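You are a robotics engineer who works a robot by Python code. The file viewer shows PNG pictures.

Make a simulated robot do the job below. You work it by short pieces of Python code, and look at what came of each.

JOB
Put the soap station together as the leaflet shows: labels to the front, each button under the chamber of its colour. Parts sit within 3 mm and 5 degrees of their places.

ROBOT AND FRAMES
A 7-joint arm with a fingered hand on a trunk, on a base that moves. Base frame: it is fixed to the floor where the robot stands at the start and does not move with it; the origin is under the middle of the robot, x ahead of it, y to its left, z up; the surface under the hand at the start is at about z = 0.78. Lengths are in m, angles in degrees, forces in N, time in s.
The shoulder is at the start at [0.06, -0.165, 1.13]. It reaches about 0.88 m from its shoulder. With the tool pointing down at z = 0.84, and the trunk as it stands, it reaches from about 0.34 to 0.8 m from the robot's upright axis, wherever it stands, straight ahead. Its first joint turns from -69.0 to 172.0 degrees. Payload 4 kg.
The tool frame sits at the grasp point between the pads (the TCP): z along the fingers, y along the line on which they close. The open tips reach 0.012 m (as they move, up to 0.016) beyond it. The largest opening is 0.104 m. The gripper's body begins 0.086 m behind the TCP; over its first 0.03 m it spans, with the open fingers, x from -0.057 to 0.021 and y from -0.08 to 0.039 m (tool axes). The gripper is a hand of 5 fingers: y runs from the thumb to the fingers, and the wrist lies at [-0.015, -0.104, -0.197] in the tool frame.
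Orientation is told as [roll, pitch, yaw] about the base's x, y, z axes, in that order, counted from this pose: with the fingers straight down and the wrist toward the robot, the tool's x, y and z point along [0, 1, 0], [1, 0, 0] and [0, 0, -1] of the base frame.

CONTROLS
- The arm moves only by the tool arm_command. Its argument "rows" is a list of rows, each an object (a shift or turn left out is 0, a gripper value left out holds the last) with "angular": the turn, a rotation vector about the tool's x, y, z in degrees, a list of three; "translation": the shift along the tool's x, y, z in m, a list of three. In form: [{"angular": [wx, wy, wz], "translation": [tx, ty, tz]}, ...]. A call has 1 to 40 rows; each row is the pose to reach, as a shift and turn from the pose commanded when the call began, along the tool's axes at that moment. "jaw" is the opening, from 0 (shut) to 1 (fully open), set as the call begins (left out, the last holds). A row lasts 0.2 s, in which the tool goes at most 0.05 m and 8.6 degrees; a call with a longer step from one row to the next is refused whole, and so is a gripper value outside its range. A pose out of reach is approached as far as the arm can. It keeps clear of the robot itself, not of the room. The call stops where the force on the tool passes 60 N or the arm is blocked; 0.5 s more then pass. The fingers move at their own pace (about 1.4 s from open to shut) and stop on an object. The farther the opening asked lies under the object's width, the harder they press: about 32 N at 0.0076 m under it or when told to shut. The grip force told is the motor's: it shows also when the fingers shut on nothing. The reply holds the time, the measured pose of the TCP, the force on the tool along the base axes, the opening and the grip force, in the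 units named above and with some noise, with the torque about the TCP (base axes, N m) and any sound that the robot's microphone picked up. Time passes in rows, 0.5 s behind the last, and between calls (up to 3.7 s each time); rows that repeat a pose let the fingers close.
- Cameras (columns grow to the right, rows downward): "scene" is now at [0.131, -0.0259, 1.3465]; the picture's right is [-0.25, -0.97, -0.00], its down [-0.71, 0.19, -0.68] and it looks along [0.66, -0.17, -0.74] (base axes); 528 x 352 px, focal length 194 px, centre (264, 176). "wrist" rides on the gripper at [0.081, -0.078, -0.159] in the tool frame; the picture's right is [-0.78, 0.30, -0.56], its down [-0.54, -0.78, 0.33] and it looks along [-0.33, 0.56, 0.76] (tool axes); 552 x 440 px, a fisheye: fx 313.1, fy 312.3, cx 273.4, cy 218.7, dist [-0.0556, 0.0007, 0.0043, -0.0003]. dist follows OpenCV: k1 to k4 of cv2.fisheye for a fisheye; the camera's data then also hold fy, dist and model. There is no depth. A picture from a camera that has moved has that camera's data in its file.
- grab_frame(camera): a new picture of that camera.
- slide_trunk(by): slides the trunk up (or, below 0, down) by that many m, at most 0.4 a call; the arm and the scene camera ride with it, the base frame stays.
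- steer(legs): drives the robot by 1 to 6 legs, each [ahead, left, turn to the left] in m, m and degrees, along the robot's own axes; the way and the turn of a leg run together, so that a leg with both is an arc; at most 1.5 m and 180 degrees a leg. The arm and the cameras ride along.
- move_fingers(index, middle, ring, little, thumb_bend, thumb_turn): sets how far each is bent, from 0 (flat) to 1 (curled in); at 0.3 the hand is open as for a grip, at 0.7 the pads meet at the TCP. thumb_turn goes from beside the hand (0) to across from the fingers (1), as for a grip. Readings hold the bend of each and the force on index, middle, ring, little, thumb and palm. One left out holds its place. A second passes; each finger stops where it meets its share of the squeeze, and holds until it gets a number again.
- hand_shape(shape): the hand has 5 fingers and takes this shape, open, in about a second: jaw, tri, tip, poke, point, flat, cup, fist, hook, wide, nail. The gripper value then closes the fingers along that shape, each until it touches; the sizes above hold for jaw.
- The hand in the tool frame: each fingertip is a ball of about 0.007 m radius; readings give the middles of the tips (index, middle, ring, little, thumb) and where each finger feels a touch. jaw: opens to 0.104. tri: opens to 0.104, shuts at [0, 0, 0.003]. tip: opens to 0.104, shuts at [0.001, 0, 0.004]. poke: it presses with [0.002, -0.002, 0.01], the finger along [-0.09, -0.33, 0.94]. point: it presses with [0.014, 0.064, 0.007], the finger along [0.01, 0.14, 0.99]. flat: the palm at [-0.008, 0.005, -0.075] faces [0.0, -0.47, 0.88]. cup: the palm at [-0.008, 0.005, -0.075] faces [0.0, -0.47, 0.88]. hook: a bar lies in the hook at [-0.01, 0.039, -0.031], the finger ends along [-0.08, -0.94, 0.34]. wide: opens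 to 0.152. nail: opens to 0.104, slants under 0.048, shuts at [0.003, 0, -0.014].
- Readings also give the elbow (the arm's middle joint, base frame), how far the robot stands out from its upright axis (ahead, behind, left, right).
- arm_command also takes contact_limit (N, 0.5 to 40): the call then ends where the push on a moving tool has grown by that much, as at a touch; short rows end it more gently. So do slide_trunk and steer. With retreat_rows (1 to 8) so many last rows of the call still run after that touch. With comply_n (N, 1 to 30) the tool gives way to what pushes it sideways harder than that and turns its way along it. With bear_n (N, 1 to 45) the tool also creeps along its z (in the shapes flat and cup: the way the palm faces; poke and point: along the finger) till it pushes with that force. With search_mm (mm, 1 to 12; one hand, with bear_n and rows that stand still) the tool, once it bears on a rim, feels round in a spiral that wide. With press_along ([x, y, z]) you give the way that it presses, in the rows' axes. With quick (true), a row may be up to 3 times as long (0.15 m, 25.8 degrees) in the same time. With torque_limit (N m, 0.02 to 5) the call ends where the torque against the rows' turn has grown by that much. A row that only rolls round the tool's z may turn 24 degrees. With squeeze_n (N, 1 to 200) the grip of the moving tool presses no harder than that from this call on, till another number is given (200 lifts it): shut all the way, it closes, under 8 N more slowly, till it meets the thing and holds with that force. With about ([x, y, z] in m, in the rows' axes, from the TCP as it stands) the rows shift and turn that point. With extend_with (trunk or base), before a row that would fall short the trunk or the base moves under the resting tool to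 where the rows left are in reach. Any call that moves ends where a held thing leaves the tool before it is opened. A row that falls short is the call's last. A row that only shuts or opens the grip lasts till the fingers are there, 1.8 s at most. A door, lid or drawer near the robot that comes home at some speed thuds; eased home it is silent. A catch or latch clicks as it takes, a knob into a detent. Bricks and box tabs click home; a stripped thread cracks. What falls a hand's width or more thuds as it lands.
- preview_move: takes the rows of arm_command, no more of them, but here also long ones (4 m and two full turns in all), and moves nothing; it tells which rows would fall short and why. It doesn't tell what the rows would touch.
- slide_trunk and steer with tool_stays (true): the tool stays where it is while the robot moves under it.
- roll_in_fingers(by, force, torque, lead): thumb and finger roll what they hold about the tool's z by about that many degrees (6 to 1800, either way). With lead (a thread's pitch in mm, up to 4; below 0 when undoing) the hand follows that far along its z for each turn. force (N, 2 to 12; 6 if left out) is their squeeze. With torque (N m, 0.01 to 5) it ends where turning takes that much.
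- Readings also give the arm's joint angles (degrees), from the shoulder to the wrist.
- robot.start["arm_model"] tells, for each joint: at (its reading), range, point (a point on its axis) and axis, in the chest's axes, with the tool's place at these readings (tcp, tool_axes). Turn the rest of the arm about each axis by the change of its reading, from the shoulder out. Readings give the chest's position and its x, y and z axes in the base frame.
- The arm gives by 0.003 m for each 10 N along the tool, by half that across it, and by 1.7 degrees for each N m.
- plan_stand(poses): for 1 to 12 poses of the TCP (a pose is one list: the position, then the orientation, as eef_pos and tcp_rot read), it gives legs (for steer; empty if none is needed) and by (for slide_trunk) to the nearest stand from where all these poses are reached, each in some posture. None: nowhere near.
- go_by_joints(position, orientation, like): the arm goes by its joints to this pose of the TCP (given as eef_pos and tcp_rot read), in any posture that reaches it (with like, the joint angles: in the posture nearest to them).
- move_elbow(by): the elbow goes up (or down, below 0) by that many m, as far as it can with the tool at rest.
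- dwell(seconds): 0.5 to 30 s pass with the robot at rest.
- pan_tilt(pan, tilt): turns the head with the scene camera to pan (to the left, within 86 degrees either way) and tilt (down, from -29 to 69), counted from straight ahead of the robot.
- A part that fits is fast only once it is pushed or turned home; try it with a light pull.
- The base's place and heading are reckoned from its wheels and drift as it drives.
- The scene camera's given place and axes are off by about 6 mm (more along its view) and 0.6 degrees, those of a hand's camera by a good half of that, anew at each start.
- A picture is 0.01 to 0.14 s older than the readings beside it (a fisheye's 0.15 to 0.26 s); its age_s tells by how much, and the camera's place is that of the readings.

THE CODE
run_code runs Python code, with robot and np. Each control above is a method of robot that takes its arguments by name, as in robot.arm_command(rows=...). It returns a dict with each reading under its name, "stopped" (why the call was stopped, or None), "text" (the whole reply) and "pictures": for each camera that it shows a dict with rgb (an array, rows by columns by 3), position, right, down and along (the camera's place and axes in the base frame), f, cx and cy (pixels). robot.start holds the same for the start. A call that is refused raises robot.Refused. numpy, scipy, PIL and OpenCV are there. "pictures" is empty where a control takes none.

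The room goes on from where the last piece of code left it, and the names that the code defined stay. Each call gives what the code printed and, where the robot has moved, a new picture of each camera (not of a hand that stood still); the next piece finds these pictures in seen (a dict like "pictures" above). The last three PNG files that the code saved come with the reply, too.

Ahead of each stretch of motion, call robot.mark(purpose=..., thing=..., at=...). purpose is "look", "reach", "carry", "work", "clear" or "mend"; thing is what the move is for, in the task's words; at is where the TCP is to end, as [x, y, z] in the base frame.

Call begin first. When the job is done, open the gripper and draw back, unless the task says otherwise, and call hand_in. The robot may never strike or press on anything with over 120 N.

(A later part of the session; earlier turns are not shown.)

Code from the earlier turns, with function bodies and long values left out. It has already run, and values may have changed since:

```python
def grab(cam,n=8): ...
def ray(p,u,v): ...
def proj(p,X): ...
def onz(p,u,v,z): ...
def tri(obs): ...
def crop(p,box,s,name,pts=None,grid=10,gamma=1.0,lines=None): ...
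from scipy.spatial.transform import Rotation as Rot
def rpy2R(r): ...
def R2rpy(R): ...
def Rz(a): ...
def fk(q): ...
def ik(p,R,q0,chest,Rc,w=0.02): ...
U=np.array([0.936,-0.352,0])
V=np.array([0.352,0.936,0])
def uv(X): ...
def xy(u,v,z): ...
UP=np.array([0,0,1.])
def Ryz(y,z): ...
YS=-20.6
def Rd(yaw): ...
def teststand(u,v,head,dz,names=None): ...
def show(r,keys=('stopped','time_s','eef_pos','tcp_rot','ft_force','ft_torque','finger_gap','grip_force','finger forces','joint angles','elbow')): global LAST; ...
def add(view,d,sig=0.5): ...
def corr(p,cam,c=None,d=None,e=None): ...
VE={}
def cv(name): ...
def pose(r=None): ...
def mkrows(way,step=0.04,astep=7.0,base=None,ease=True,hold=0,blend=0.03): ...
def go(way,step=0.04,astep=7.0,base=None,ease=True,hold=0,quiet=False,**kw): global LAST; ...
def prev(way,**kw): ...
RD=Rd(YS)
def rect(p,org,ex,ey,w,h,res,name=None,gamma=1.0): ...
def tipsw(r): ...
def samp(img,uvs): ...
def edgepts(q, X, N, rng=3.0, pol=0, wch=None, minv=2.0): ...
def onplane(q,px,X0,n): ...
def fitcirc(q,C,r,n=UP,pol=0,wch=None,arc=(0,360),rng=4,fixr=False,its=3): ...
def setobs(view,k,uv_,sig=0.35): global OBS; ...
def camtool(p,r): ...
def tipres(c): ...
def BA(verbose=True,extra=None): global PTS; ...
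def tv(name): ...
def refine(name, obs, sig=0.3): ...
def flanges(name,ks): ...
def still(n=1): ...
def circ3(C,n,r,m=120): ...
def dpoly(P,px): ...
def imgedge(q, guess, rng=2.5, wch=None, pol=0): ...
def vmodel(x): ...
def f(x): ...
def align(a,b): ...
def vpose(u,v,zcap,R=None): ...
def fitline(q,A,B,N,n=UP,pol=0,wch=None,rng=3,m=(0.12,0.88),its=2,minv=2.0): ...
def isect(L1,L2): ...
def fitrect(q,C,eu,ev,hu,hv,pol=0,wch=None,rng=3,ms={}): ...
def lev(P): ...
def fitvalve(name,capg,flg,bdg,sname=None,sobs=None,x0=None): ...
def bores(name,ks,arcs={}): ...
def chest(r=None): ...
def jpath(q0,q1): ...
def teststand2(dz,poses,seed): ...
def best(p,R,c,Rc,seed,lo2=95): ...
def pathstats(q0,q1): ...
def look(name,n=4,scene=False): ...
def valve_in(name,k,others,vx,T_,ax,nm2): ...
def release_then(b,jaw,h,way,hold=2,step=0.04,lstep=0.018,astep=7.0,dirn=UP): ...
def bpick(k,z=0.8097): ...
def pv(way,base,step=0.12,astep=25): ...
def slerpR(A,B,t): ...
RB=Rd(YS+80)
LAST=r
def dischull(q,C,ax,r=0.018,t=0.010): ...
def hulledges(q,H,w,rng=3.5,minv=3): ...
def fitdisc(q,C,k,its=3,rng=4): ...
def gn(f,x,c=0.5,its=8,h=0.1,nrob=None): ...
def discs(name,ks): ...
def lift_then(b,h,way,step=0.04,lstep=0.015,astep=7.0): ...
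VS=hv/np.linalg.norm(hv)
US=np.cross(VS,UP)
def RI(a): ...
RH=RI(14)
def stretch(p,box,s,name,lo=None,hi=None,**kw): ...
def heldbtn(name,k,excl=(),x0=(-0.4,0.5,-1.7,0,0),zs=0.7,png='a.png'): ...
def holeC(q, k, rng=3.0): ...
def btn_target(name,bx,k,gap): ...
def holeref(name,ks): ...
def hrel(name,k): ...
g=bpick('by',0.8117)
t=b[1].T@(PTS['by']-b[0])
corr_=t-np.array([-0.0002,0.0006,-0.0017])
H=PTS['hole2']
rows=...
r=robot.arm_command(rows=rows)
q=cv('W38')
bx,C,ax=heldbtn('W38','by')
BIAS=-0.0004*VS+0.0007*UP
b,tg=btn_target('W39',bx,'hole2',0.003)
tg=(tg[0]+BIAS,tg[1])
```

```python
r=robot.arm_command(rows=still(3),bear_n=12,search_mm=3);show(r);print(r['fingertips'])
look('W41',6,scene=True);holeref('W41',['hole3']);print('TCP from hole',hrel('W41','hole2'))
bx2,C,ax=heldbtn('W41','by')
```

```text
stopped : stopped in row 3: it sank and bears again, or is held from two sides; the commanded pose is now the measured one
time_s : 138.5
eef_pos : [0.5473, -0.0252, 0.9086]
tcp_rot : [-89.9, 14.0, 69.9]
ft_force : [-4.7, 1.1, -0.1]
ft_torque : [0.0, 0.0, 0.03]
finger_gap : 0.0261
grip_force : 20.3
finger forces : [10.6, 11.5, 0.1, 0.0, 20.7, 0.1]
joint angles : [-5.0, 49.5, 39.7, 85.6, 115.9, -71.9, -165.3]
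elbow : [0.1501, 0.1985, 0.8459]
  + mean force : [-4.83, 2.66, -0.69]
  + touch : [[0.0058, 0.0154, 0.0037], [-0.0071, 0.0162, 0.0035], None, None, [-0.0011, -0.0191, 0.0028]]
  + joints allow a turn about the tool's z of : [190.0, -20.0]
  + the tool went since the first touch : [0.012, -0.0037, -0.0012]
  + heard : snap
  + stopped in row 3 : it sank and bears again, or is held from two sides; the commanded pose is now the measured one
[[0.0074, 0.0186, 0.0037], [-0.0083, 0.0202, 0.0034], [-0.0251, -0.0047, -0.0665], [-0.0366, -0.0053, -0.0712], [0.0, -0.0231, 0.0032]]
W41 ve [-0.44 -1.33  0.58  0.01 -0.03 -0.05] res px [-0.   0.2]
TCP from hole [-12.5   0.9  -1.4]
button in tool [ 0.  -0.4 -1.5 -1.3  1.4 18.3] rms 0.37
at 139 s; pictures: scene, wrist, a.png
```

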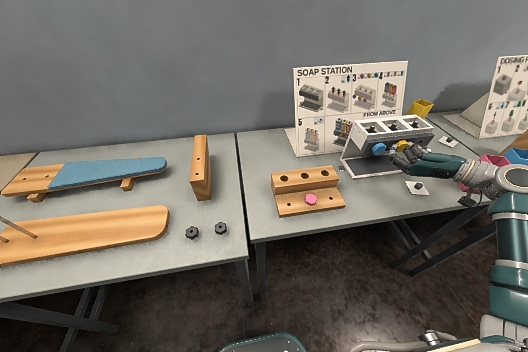

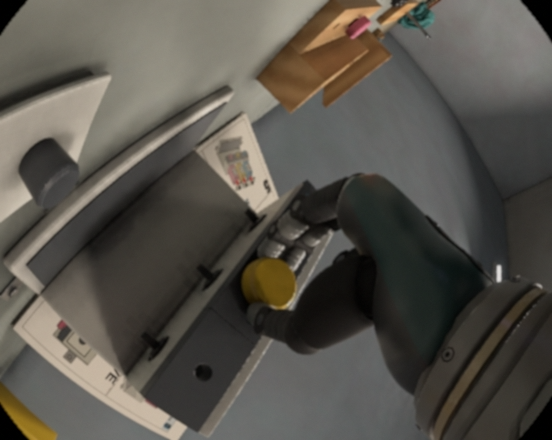

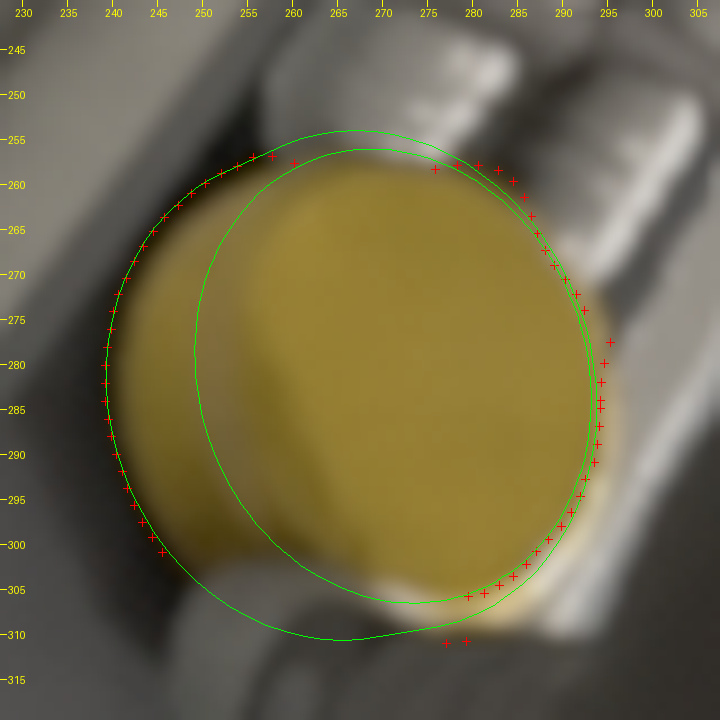

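```python
b=tv('W41')
robot.mark(purpose='clear',thing='yellow button',at=(b[0]-0.05*US).tolist())
r=robot.arm_command(rows=release_then(b,0.48,0.045,None,dirn=-US,lstep=0.022),jaw=0.48);show(r,('stopped','eef_pos','ft_force','finger_gap'))
look('W42',6,scene=True);holeref('W42',['hole3']);b=tv('W42');q=cv('W42')
crop(q,(150,200,310,400),5,'b.png',gamma=0.6,grid=10,lines=[dischull(q,PTS[k]-0.016*US,US) for k in('hole1','hole2')])
g=bpick('bp',0.8117);RH3=RI(8)
way=[(xy(-0.155,0.12,0.905),slerpR(RB,RH,0.6)),(g+[0,0,0.07]-0.025*V,slerpR(RB,RH,0.1)),(g+[0,0,0.035],RB)]
pv(way+[(g,RB),(g+[0,0,.04],RB),(xy(-0.15,0.21,0.885),slerpR(RB,RH3,0.2)),(xy(-0.16,0.06,0.91),slerpR(RB,RH3,0.65)),(PTS['hole3']-0.07*US,RH3),(PTS['hole3']-0.008*US,RH3)],b,0.045,9)
robot.mark(purpose='reach',thing='pink button',at=g.tolist())
go(way,base=b,astep=6.5)
look('W43',4);discs('W43',['bp']);b=tv('W43');print('button top in tool',b[1].T@(PTS['bp']-b[0]),R2rpy(b[1]))
q=cv('W43');crop(q,(170,200,330,350),5,'a.png',gamma=0.8,grid=10,lines=[dischull(q,PTS['bp'],-UP)])
```

```text
stopped : None
eef_pos : [0.5073, -0.0121, 0.908]
ft_force : [-0.1, 0.1, -0.4]
finger_gap : 0.0495
  + joints allow a turn about the tool's z of : [190.0, -20.0]
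W42 ve [-0.2  -0.72  0.14  0.01 -0.01 -0.04] res px [-0.   0.1]
24 every row is in reach
stopped : None
time_s : 145.2
eef_pos : [0.5843, 0.2646, 0.8431]
tcp_rot : [0.2, 0.4, 59.2]
ft_force : [0.5, -0.4, -0.1]
ft_torque : [0.0, 0.02, 0.0]
finger_gap : 0.0495
grip_force : 0.1
finger forces : [0.0, 0.1, 0.0, 0.1, 0.0, 0.0]
joint angles : [-45.8, 113.4, 32.6, 110.8, 134.8, -48.3, -63.8]
elbow : [0.2441, 0.1178, 1.1484]
  + joints allow a turn about the tool's z of : [40.0, -140.0]
bp [0.3 2.7 0. ] 34.9 0.21
W43 ve [-0.09 -2.07 -0.21 -0.07  0.01 -0.04] res px [-0.   0.3]
button top in tool [0.0015 0.0008 0.0282] [ 0.1456  0.3975 59.0928]
at 145 s; pictures: scene, wrist, b.png, a.png
```

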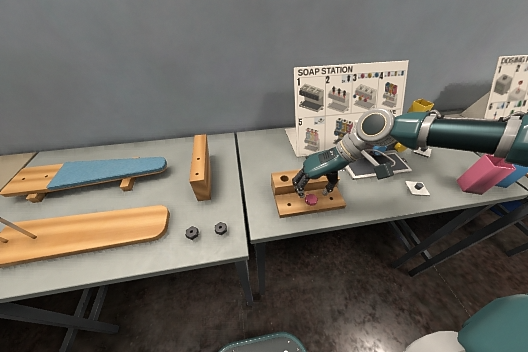

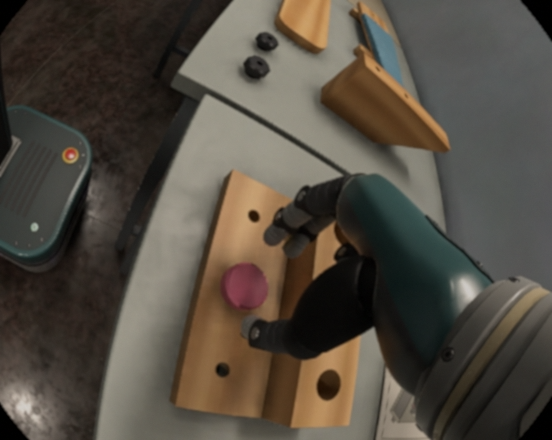

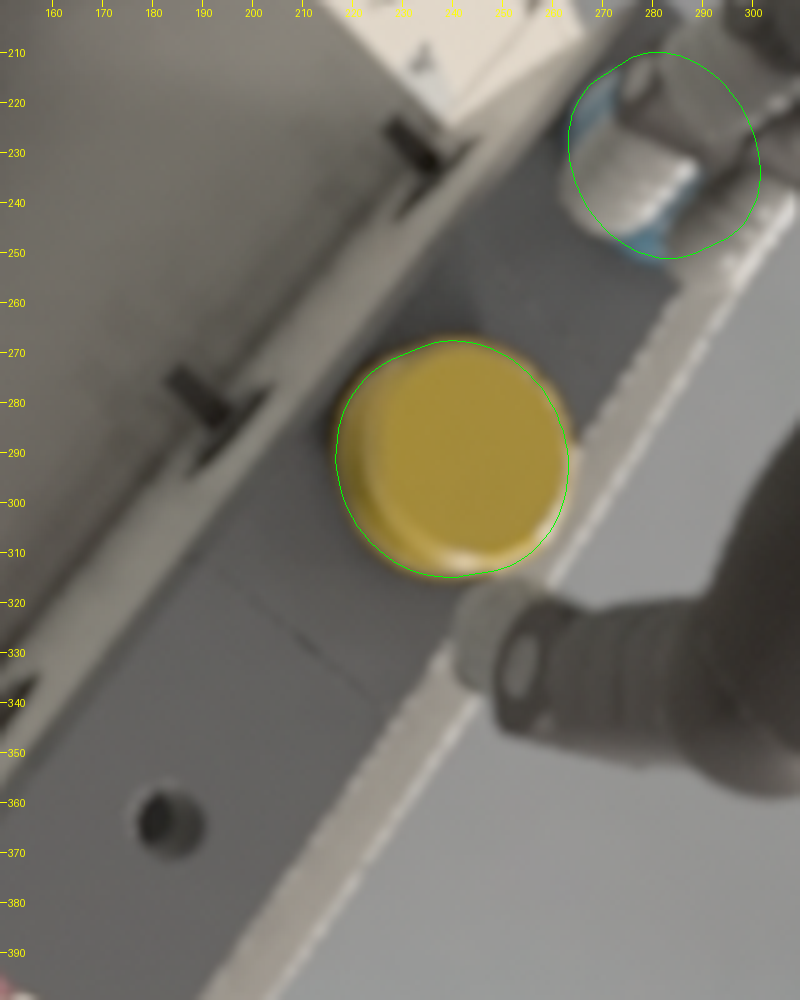

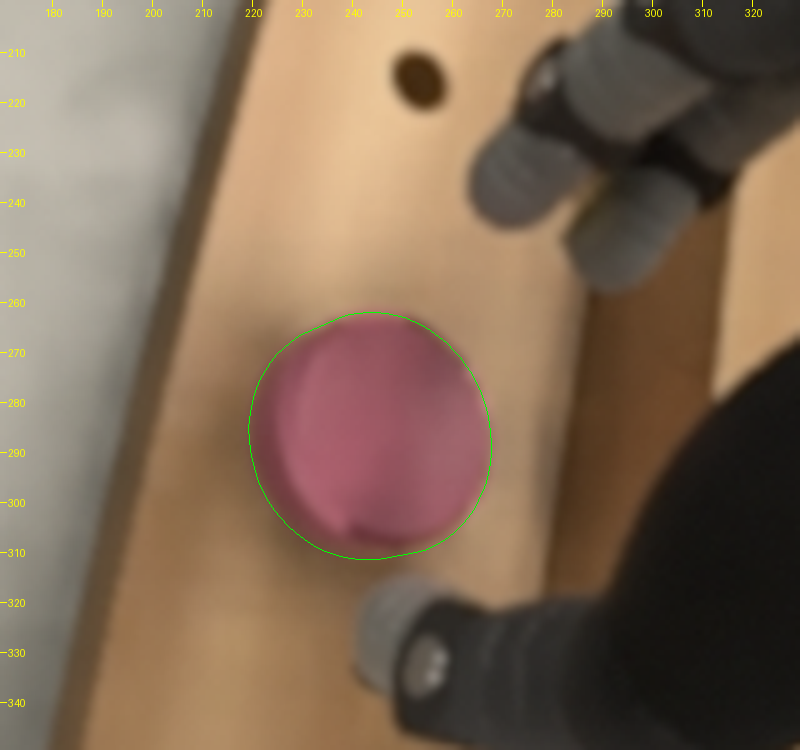

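```python
g2=g+RB@np.array([-0.0012,0.0003,0.0014])
go([(g2+[0,0,0.01],RB),(g2,RB)],step=0.008,base=b,contact_limit=3,quiet=True);print(LAST['eef_pos'],LAST['ft_force'])
look('W44');discs('W44',['bp']);b=tv('W44');t=b[1].T@(PTS['bp']-b[0]);print('button top in tool',t,R2rpy(b[1]))
corr_=t-np.array([-0.0002,0.0006,-0.0017]);print(corr_)
if abs(corr_).max()<0.003:
    r=robot.arm_command(rows=[{'translation':corr_.tolist()}]*6,jaw=0.0,squeeze_n=20);show(r);print(r['fingertips'])
look('W45');bx,C,ax=heldbtn('W45','bp')
```

```text
[0.5836, 0.2658, 0.8115] [0.1, -0.1, 0.2]
bp [-1.  2.  0.] 35.2 0.33
W44 ve [ 0.58 -1.71  0.21 -0.05 -0.03 -0.04] res px [0.1 0.2]
button top in tool [ 0.0012 -0.001  -0.0027] [-0.2245 -0.2689 59.538 ]
[ 0.0014 -0.0016 -0.001 ]
stopped : None
time_s : 148.7
eef_pos : [0.5817, 0.2657, 0.8127]
tcp_rot : [-0.3, -0.2, 59.6]
ft_force : [0.1, -0.1, 0.1]
ft_torque : [0.02, -0.01, -0.03]
finger_gap : 0.0267
grip_force : 20.1
finger forces : [9.4, 11.2, 0.0, 0.0, 19.6, 0.0]
joint angles : [-50.1, 112.9, 32.4, 110.9, 134.2, -44.6, -67.1]
elbow : [0.2507, 0.1132, 1.1386]
  + mean force : [0.09, 0.55, 0.43]
  + touch : [[0.0078, 0.0147, 0.0042], [-0.0068, 0.0186, 0.0042], None, None, [0.0004, -0.0163, 0.0026]]
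  + joints allow a turn about the tool's z of : [30.0, -140.0]
[[0.0095, 0.0187, 0.0041], [-0.0077, 0.0219, 0.0041], [-0.0253, -0.007, -0.0604], [-0.0359, -0.0081, -0.0658], [0.0006, -0.0216, 0.003]]
button in tool [-1.7  0.6 -2.  -2.3  0.4 17.5] rms 0.18
at 149 s; pictures: scene, wrist, a.png
```

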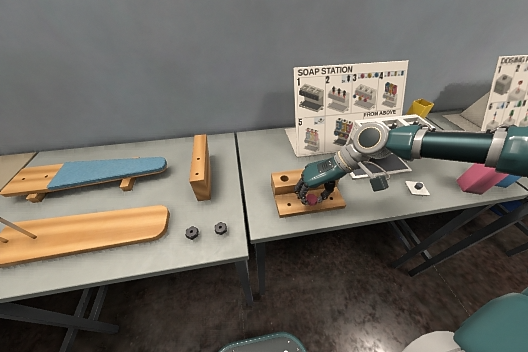

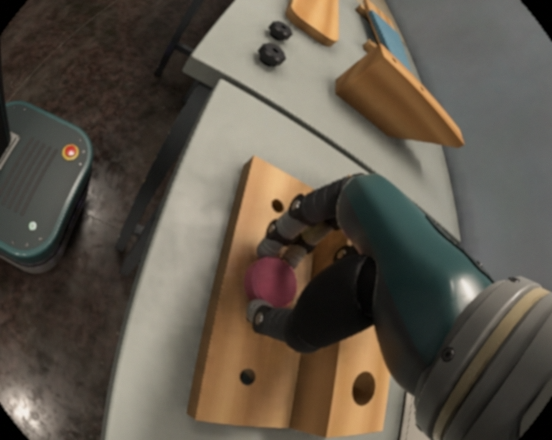

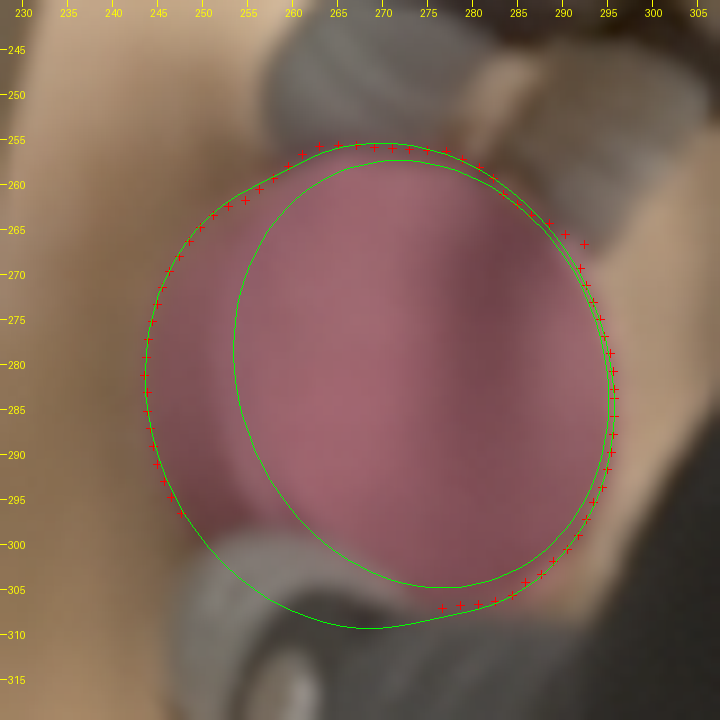

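```python
b=tv('W45');H=PTS['hole3']
robot.mark(purpose='carry',thing='pink button',at=(H-0.013*US).tolist())
rows=lift_then(b,0.04,[(xy(-0.15,0.21,0.885),slerpR(RB,RH3,0.2)),(xy(-0.16,0.06,0.91),slerpR(RB,RH3,0.65)),(H-0.074*US-0.002*UP,RH3)],astep=6.5)
print(len(rows),robot.preview_move(rows=rows)['text'])
r=robot.arm_command(rows=rows);show(r);print(r['fingertips'])
look('W46',8,scene=True);q=cv('W46');print([(holeC(q,k)-proj(q,PTS[k])).round(1) for k in('hole3',)]);holeref('W46',['hole3']);q=cv('W46')
print('TCP from hole',hrel('W46','hole3'));bx,C,ax=heldbtn('W46','bp',x0=(-2.2,0.6,-1.5,0,0))
crop(q,(120,170,320,400),4,'b.png',gamma=0.6,grid=10,lines=[proj(q,circ3(PTS[k],US,.006)) for k in('hole3',)])
```

```text
20 every row is in reach
fingertips at the last pose, as now bent (base frame): [[0.476, -0.057, 0.898], [0.478, -0.052, 0.915], [0.409, -0.055, 0.936], [0.404, -0.052, 0.947], [0.462, -0.094, 0.912]]
stopped : None
time_s : 153.1
eef_pos : [0.4661, -0.074, 0.9096]
tcp_rot : [-89.9, 7.9, 69.8]
ft_force : [1.0, -0.1, -0.4]
ft_torque : [0.01, -0.01, 0.0]
finger_gap : 0.0252
grip_force : 20.0
finger forces : [9.0, 10.0, 0.0, 0.0, 19.3, 0.0]
joint angles : [-5.8, 50.8, 50.9, 72.4, 120.2, -86.4, -167.4]
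elbow : [0.1444, 0.194, 0.856]
  + touch : [[0.0069, 0.015, 0.0034], [-0.0065, 0.0174, 0.0039], None, None, [0.0011, -0.0175, 0.0029]]
  + joints allow a turn about the tool's z of : [190.0, -10.0]
[[0.0098, 0.019, 0.0043], [-0.0094, 0.0211, 0.0042], [-0.0247, -0.0038, -0.0656], [-0.0366, -0.0053, -0.0709], [0.0006, -0.0228, 0.0032]]
[array([-1.8,  3.6])]
W46 ve [ 0.02  2.61 -0.07 -0.03  0.01  0.11] res px [ 0.1 -0.2]
TCP from hole [-74.3   1.4  -0. ]
button in tool [-1.8 -0.4 -1.2 -0.3  0.8 17.9] rms 0.28
at 153 s; pictures: scene, wrist, a.png, b.png
```

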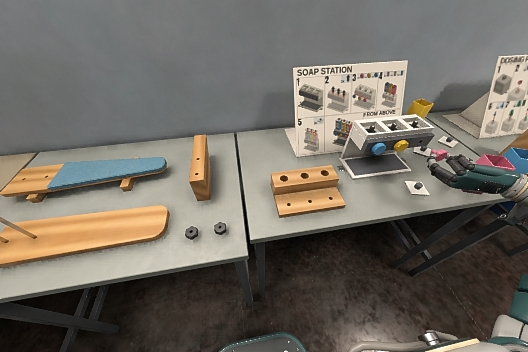

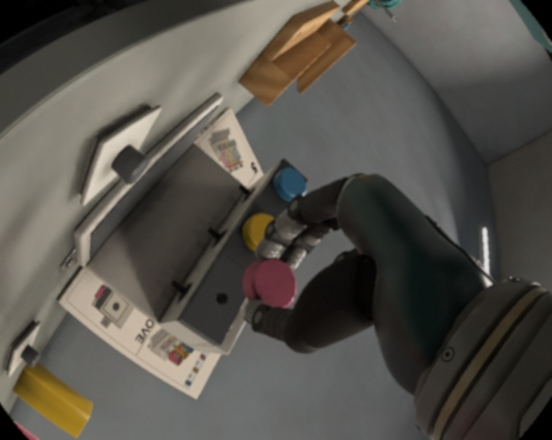

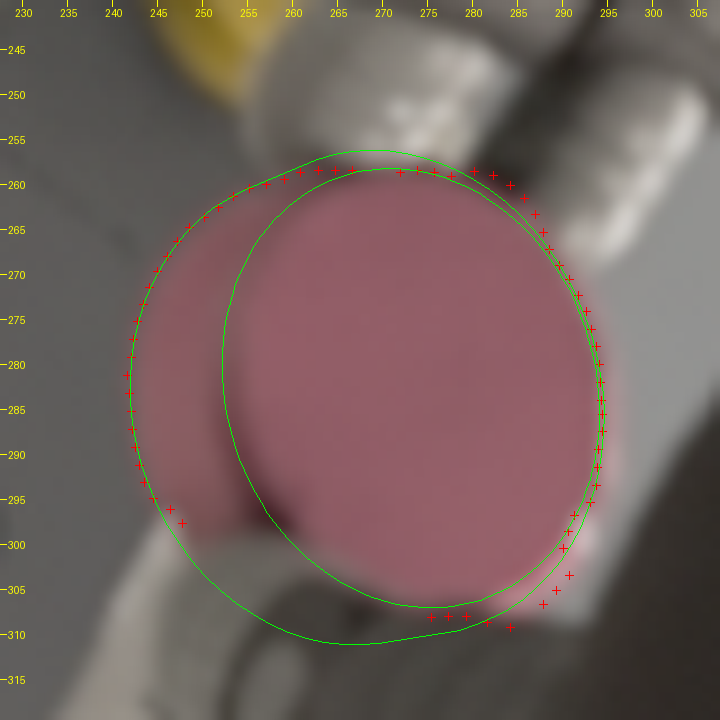

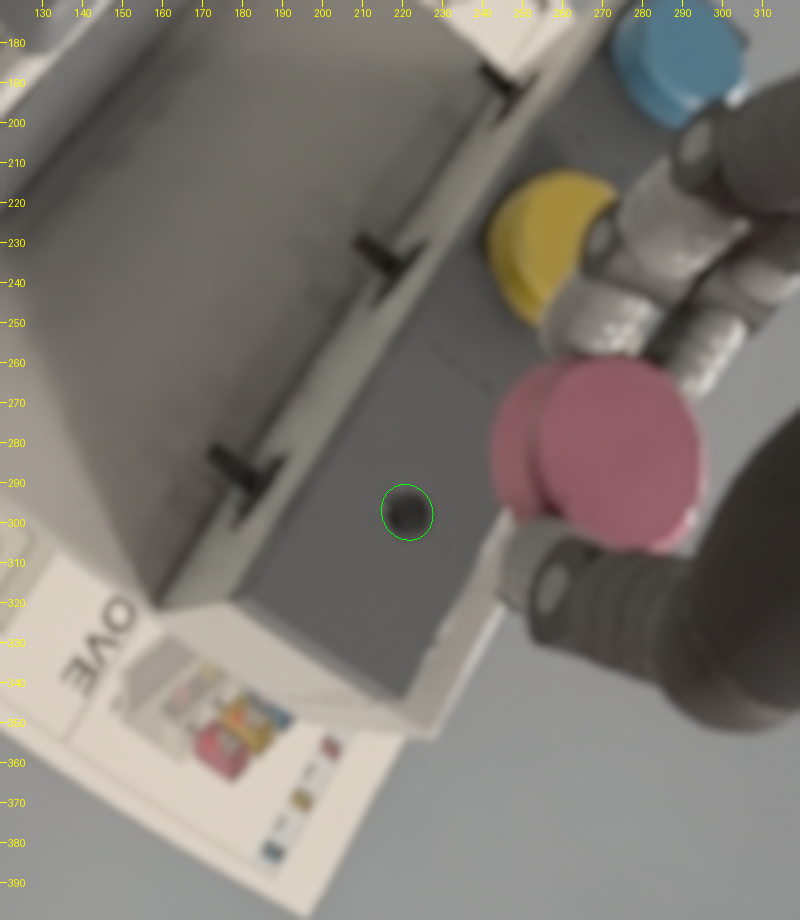

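```python
q=cv('W46');H=PTS['hole3']
cb,ct=onplane(q,[(177.3,319),(219.5,345)],H,US);print((cb-H)@VS,(cb-H)[2],(ct-H)@VS,(ct-H)[2])
def endedges(q,cb,ct):
    e1=fitline(q,cb,ct,-VS,n=US,pol=1,rng=4,m=(.15,.75));e2=fitline(q,ct,ct+0.022*VS,UP,n=US,pol=1,rng=4,m=(.2,.95))
    return isect(e1,e2),(e1[0]+e1[1])/2,(e2[0]+e2[1])/2,np.r_[e1[2],e2[2]]
c0,m1,m2,px=endedges(q,cb,ct)
bx[3:5]*=0.3;BIAS=0.0002*UP
b,tg=btn_target('W46',bx,'hole3',0.005);go([(tg[0]+BIAS,tg[1])],step=0.015,base=b,quiet=True);print(LAST['joint angles'])
look('W47',8);q=cv('W47');c1,n1,n2,px=endedges(q,cb,ct);dv=(n1-m1)@VS;dz=(n2-m2)[2];print('seen offset',dv*1000,dz*1000)
refine('W47',[(m1,proj(q,m1+dv*VS+dz*UP))],0.35);print('TCP from hole',hrel('W47','hole3'))
b,tg=btn_target('W47',bx,'hole3',0.003);tg=(tg[0]+BIAS,tg[1]);cc=(np.array([US,VS,UP])@(tg[0]-b[0])*1000).round(1);print('correction',cc)
crop(q,(160,230,320,400),5,'b.png',gamma=0.6,grid=10,pts=px,lines=[proj(cv('W47'),circ3(H,US,.006))])
if abs(cc[1:]).max()<3:
    robot.mark(purpose='work',thing='pink button, push into the right hole',at=(tg[0]+0.017*US).tolist())
    go([tg,(tg[0]+0.019*US,tg[1])],step=0.003,base=b,contact_limit=5)
    look('W48',4);q=cv('W48');c1,n1,n2,px=endedges(q,cb,ct);refine('W48',[(m1,proj(q,m1+((n1-m1)@VS)*VS+(n2-m2)[2]*UP))],0.35);print('TCP from hole',hrel('W48','hole3'))
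```

```text
-0.03771887001631944 -0.022376045052859284 -0.0361308631329035 0.01892912949833092
[1.9, 52.5, 42.8, 68.0, 118.5, -83.4, -168.5]
seen offset -0.6138909656943035 1.8022823642436236
W47 ve [ 0.44  0.41 -1.33 -0.    0.07  0.02] res px [-0.1 -0.1]
TCP from hole [-31.2  -1.1  -3.3]
correction [1.3 1.3 1.6]
stopped : stopped in row 5: the force on the tool changed by as much as was asked; the commanded pose now lies on the row's line, as far along as the tool got
time_s : 155.9
eef_pos : [0.51, -0.0898, 0.9091]
tcp_rot : [-90.3, 7.8, 69.2]
ft_force : [-0.5, 0.5, -0.8]
ft_torque : [0.03, 0.05, 0.01]
finger_gap : 0.0252
grip_force : 19.9
finger forces : [9.9, 10.1, 0.0, 0.0, 19.6, 0.1]
joint angles : [3.1, 52.4, 41.9, 67.4, 118.3, -83.3, -169.0]
elbow : [0.1738, 0.1765, 0.8623]
  + touch : [[0.0068, 0.0149, 0.0041], [-0.007, 0.0166, 0.004], None, None, [0.0012, -0.0174, 0.0026]]
  + joints allow a turn about the tool's z of : [190.0, -10.0]
  + stopped in row 5 : the force on the tool changed by as much as was asked; the commanded pose now lies on the row's line, as far along as the tool got
W48 ve [ 0.29  0.12 -0.76  0.    0.04  0.01] res px [-0.1 -0.1]
TCP from hole [-26.7  -0.4  -3.7]
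at 156 s; pictures: scene, wrist, b.png
```

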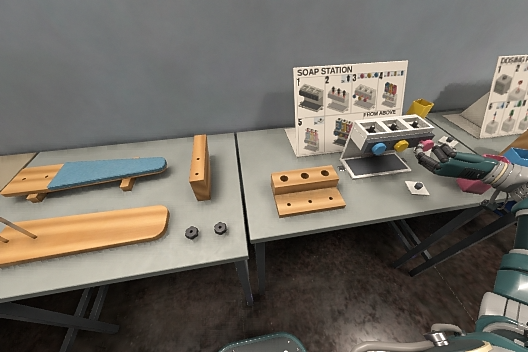

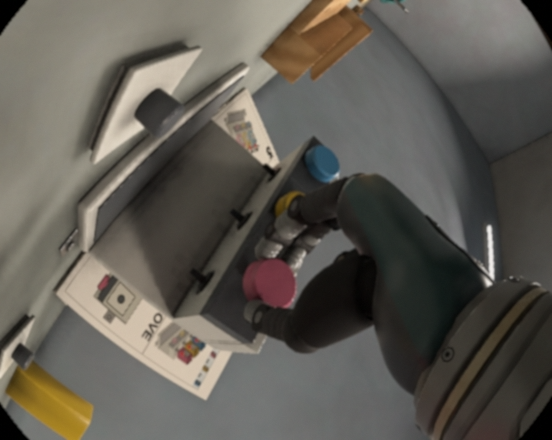

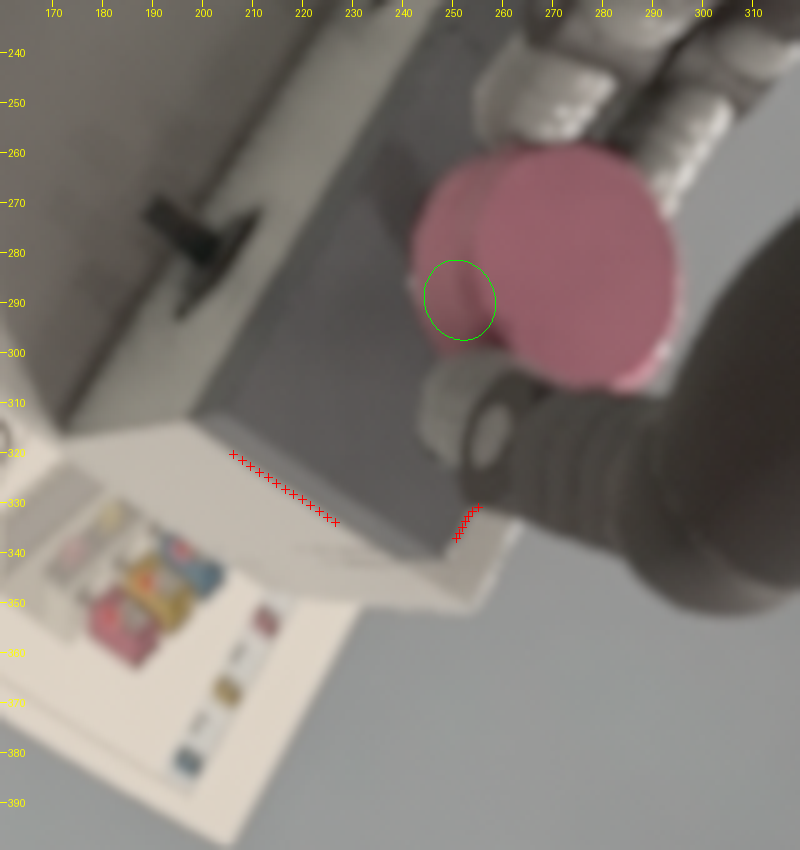

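```python
b=tv('W48');r=robot.arm_command(rows=[{'translation':(b[1].T@(0.001*UP)).tolist()}],contact_limit=6)
r=robot.arm_command(rows=still(3),bear_n=12,search_mm=4);show(r);print(r['fingertips'])
look('W49',4,scene=True);print('TCP from hole',hrel('W49','hole3'))
bx2,C,ax=heldbtn('W49','bp',x0=(-2.2,0.6,-1.5,0,0))
```

```text
stopped : stopped in row 3: it sank and bears again, or is held from two sides; the commanded pose is now the measured one
time_s : 160.1
eef_pos : [0.5206, -0.091, 0.9061]
tcp_rot : [-90.8, 8.3, 69.8]
ft_force : [-1.9, -0.5, -1.0]
ft_torque : [-0.03, 0.0, -0.02]
finger_gap : 0.0246
grip_force : 19.4
finger forces : [10.5, 11.6, 0.0, 0.0, 19.8, 0.0]
joint angles : [6.1, 52.7, 39.4, 64.9, 117.9, -83.8, -170.8]
elbow : [0.1826, 0.1729, 0.8633]
  + mean force : [-5.06, 2.35, -2.84]
  + touch : [[0.0052, 0.0158, 0.0042], [-0.008, 0.017, 0.0041], None, None, [-0.0012, -0.0181, 0.0026]]
  + joints allow a turn about the tool's z of : [190.0, 0.0]
  + the tool went since the first touch : [0.0107, -0.0038, -0.0037]
  + stopped in row 3 : it sank and bears again, or is held from two sides; the commanded pose is now the measured one
[[0.0086, 0.0182, 0.0039], [-0.0094, 0.0211, 0.0042], [-0.0247, -0.0038, -0.0656], [-0.0366, -0.0053, -0.0709], [-0.0003, -0.0227, 0.0035]]
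TCP from hole [-15.9  -0.8  -4. ]
button in tool [-1.9  0.1 -1.4 -1.   0.1 18.2] rms 0.26
at 160 s; pictures: scene, wrist, a.png
```

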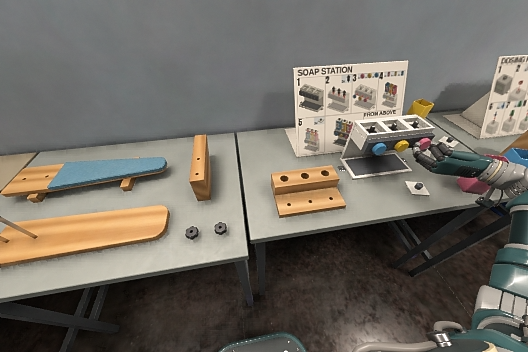

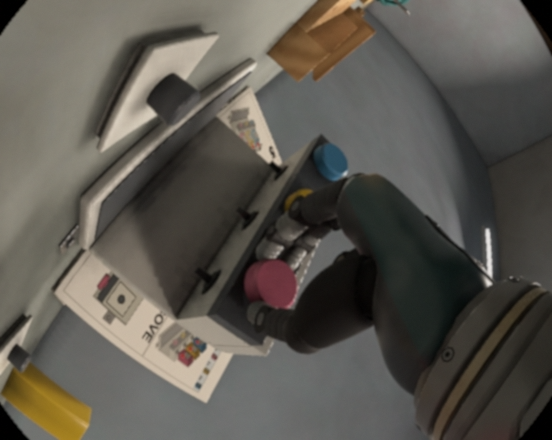

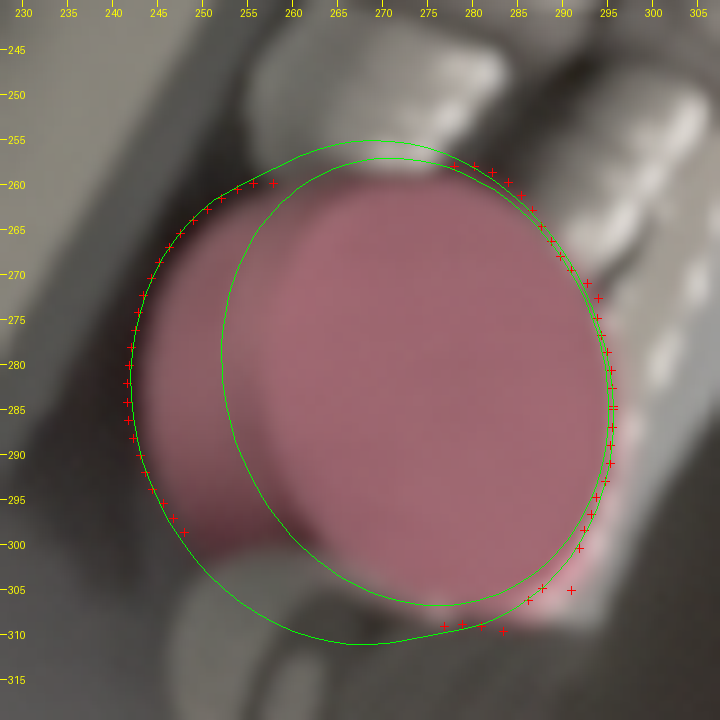

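```python
rows=[{'angular':[0,0,1.5]},{'angular':[0,0,3]}]+[{'angular':[0,0,3]}]*4
r=robot.arm_command(rows=rows,bear_n=14);show(r);print(r['fingertips'])
look('W50',4,scene=True);print('TCP from hole',hrel('W50','hole3'))
bx2,C,ax=heldbtn('W50','bp',x0=(-2.2,0.6,-1.5,0,0))
```

```text
stopped : None
time_s : 161.5
eef_pos : [0.5231, -0.0927, 0.906]
tcp_rot : [-90.7, 5.2, 69.8]
ft_force : [-11.5, 5.3, -0.9]
ft_torque : [-0.03, 0.01, 0.01]
finger_gap : 0.025
grip_force : 20.1
finger forces : [11.7, 13.2, 0.0, 0.1, 20.5, 0.0]
joint angles : [8.0, 52.3, 38.3, 63.2, 118.7, -84.1, -169.4]
elbow : [0.1886, 0.1731, 0.8628]
  + mean force : [-7.94, 4.42, -1.12]
  + touch : [[0.0056, 0.0148, 0.0034], [-0.0085, 0.0173, 0.0043], None, None, [0.0002, -0.0186, 0.0033]]
  + joints allow a turn about the tool's z of : [180.0, -10.0]
  + heard : snap
[[0.0086, 0.0182, 0.0039], [-0.0094, 0.0211, 0.0042], [-0.0247, -0.0038, -0.0656], [-0.0366, -0.0053, -0.0709], [0.001, -0.0229, 0.0034]]
TCP from hole [-12.5   0.4  -2. ]
button in tool [-1.9 -0.1 -1.4 -1.1  0.8 18.5] rms 0.2
at 162 s; pictures: scene, wrist, a.png
```

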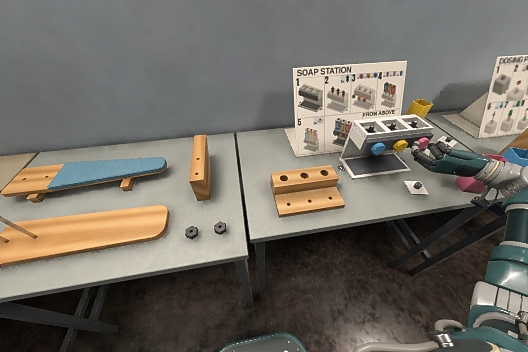

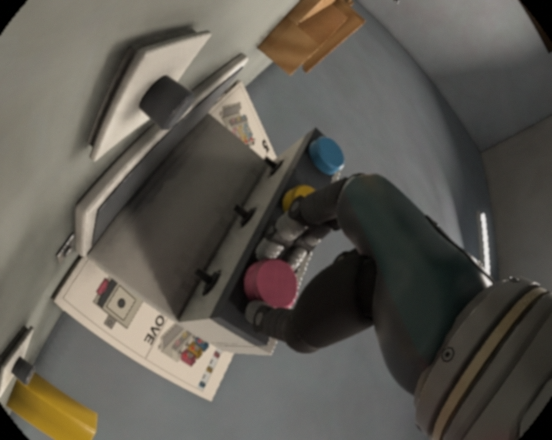

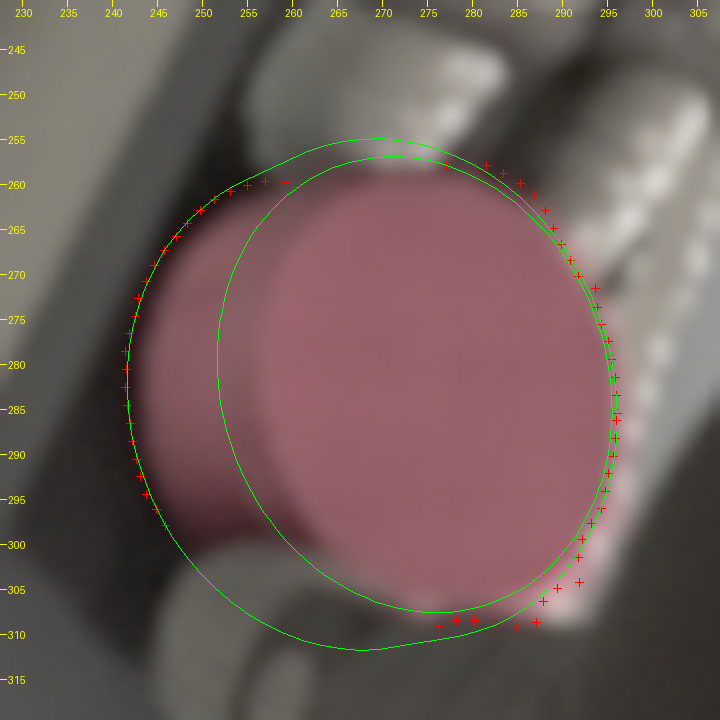

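```python
b=tv('W50');p,R=b
robot.mark(purpose='clear',thing='pink button',at=(b[0]-0.05*US).tolist())
rows=[{'translation':(R.T@(-US*d)).tolist()} for d in(0.003,0.004,0.012,0.03,0.05)]
r=robot.arm_command(rows=rows,jaw=0.48);show(r,('stopped','eef_pos','ft_force','finger_gap','joint angles'))
look('W51',6,scene=True);q=cv('W51')
crop(q,(150,130,350,360),5,'b.png',gamma=0.6,grid=10,lines=[dischull(q,PTS[k]-0.016*US,US) for k in('hole1','hole2','hole3')])
for k in PTS:
    if k[:4] in('pink','blue') or k[:3]=='yel' or k[:2] in('l2','l3'): print(k,uv(PTS[k]))
def tilt(R,a): return R@Rot.from_euler('y',a,degrees=True).as_matrix()
ps={'yel80':(xy(.193,-.30,.875),Rd(80)),'yel80t':(xy(.193,-.30,.875),tilt(Rd(80),-20)),'yel-100':(xy(.193,-.30,.875),Rd(-100)),'yel-100up':(xy(.193,-.30,1.0),Rd(-100)),'p2t':(xy(-.012,-.006,1.06),tilt(Rd(YS),-20)),'p2+90':(xy(-.012,-.006,1.06),Rd(YS+90)),
'blue43':(xy(-.148,-.371,.875),Rd(43)),'blue130':(xy(-.148,-.371,.875),Rd(130)),'blue130up':(xy(-.148,-.371,1.0),Rd(130)),'pink':(xy(-.16,-.262,.875),Rd(45)),'p1':(xy(-.012,.066,1.02),RD),'p1up':(xy(-.012,.066,1.09),RD),'lid1':(xy(-.135,-.08,.80),Rd(0)),'lid3':(xy(.055,-.38,.80),Rd(0))}
print(tilt(Rd(80),-20)[:,2]@U)
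for (u,v,h,dz) in [(-0.565,-0.12,35,-0.05),(-0.54,-0.08,35,-0.03),(-0.54,-0.10,45,-0.03),(-0.52,-0.02,25,-0.03)]:
    c=xy(u,v,1.13+dz);out=[]
    for k,(p,R) in ps.items():
        yw=R2rpy(R)[2]-YS-h
        res=[best(p,R,c,Rz(YS+h),np.array([j1,120,-j1,100,90,-60,np.clip(20-yw,-160,160)])) for j1 in(-20,40)]
        q,e,m,P=max(res,key=lambda x:x[2]-x[1]*5);out.append(f'{k}:{m:.0f}(j4 {q[3]:.0f},j6 {q[5]:.0f},j7 {q[6]:.0f})'+(f'!{e:.0f}' if e>1 else ''))
    print((u,v,h,dz),' '.join(out))
```

```text
stopped : None
eef_pos : [0.4808, -0.0795, 0.9063]
ft_force : [0.0, -0.2, 0.9]
finger_gap : 0.0495
joint angles : [-0.8, 50.0, 48.2, 69.3, 119.2, -86.9, -167.2]
  + joints allow a turn about the tool's z of : [190.0, -10.0]
blueA [-0.1158 -0.3536  0.8936]
blueB [-0.1406 -0.3996  0.896 ]
blueC [-0.1859 -0.3766  0.8926]
blueD [-0.1617 -0.3294  0.8928]
l2a [ 0.0601 -0.23    0.787 ]
l2b [ 0.0203 -0.2676  0.789 ]
l2c [-0.0169 -0.2286  0.786 ]
l2d [ 0.022  -0.1917  0.7865]
l3a [ 0.088  -0.3839  0.7905]
l3b [ 0.0433 -0.408   0.7852]
l3c [ 0.0151 -0.3589  0.7917]
l3d [ 0.065  -0.3362  0.7893]
pinkA [-0.1284 -0.2427  0.8946]
pinkB [-0.1499 -0.2914  0.8961]
pinkC [-0.1957 -0.2712  0.8919]
pinkD [-0.1767 -0.2232  0.8941]
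yelA [ 0.2114 -0.2628  0.89  ]
yelB [ 0.2132 -0.3138  0.8987]
yelC [ 0.1669 -0.3282  0.895 ]
yelCb [ 0.1681 -0.3263  0.7808]
yelD [ 0.1552 -0.2761  0.8935]
yelDb [ 0.1559 -0.2777  0.7797]
0.33617304061221076
(-0.565, -0.12, 35, -0.05) yel80:0(j4 36,j6 -83,j7 -108)!24 yel80t:8(j4 50,j6 -68,j7 -115) yel-100:10(j4 63,j6 -80,j7 116) yel-100up:16(j4 59,j6 -92,j7 106) p2t:4(j4 104,j6 -96,j7 80) p2+90:26(j4 95,j6 -62,j7 -33) blue43:7(j4 123,j6 -57,j7 -57) blue130:25(j4 108,j6 -86,j7 -134) blue130up:10(j4 104,j6 -105,j7 -127) pink:6(j4 138,j6 -52,j7 -32) p1:7(j4 106,j6 -82,j7 95) p1up:6(j4 99,j6 -88,j7 88) lid1:0(j4 144,j6 -62,j7 113)!10 lid3:22(j4 101,j6 -7,j7 -20)
(-0.54, -0.08, 35, -0.03) yel80:0(j4 36,j6 -85,j7 -112)!17 yel80t:6(j4 54,j6 -68,j7 -118) yel-100:16(j4 72,j6 -77,j7 119) yel-100up:23(j4 69,j6 -91,j7 109) p2t:11(j4 115,j6 -96,j7 84) p2+90:23(j4 104,j6 -57,j7 -37) blue43:3(j4 120,j6 -52,j7 -75) blue130:24(j4 108,j6 -87,j7 -139) blue130up:12(j4 106,j6 -103,j7 -135) pink:7(j4 137,j6 -39,j7 -55) p1:13(j4 117,j6 -83,j7 99) p1up:12(j4 111,j6 -89,j7 92) lid1:0(j4 144,j6 -58,j7 104)!31 lid3:21(j4 100,j6 -10,j7 -28)
(-0.54, -0.1, 45, -0.03) yel80:0(j4 28,j6 -92,j7 -113)!2 yel80t:3(j4 58,j6 -76,j7 -107) yel-100:26(j4 76,j6 -72,j7 121) yel-100up:26(j4 74,j6 -89,j7 111) p2t:15(j4 118,j6 -96,j7 86) p2+90:23(j4 108,j6 -56,j7 -36) blue43:0(j4 117,j6 -44,j7 -100)!21 blue130:14(j4 110,j6 -86,j7 -141) blue130up:6(j4 108,j6 -104,j7 -136) pink:0(j4 136,j6 -25,j7 -93)!13 p1:22(j4 120,j6 -87,j7 101) p1up:20(j4 114,j6 -91,j7 94) lid1:0(j4 144,j6 -68,j7 83)!42 lid3:24(j4 102,j6 11,j7 58)
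(-0.52, -0.02, 25, -0.03) yel80:0(j4 40,j6 -82,j7 -114)!30 yel80t:0(j4 47,j6 -73,j7 -125) yel-100:10(j4 71,j6 -75,j7 116) yel-100up:19(j4 68,j6 -89,j7 106) p2t:10(j4 119,j6 -94,j7 82) p2+90:23(j4 106,j6 -60,j7 -40) blue43:12(j4 113,j6 -59,j7 -78) blue130:24(j4 103,j6 -87,j7 -147) blue130up:11(j4 101,j6 -104,j7 -144) pink:12(j4 132,j6 -49,j7 -59) p1:11(j4 121,j6 -80,j7 98) p1up:11(j4 115,j6 -86,j7 90) lid1:0(j4 144,j6 -53,j7 86)!35 lid3:15(j4 95,j6 -16,j7 -36)
at 164 s; pictures: scene, wrist, b.png
```

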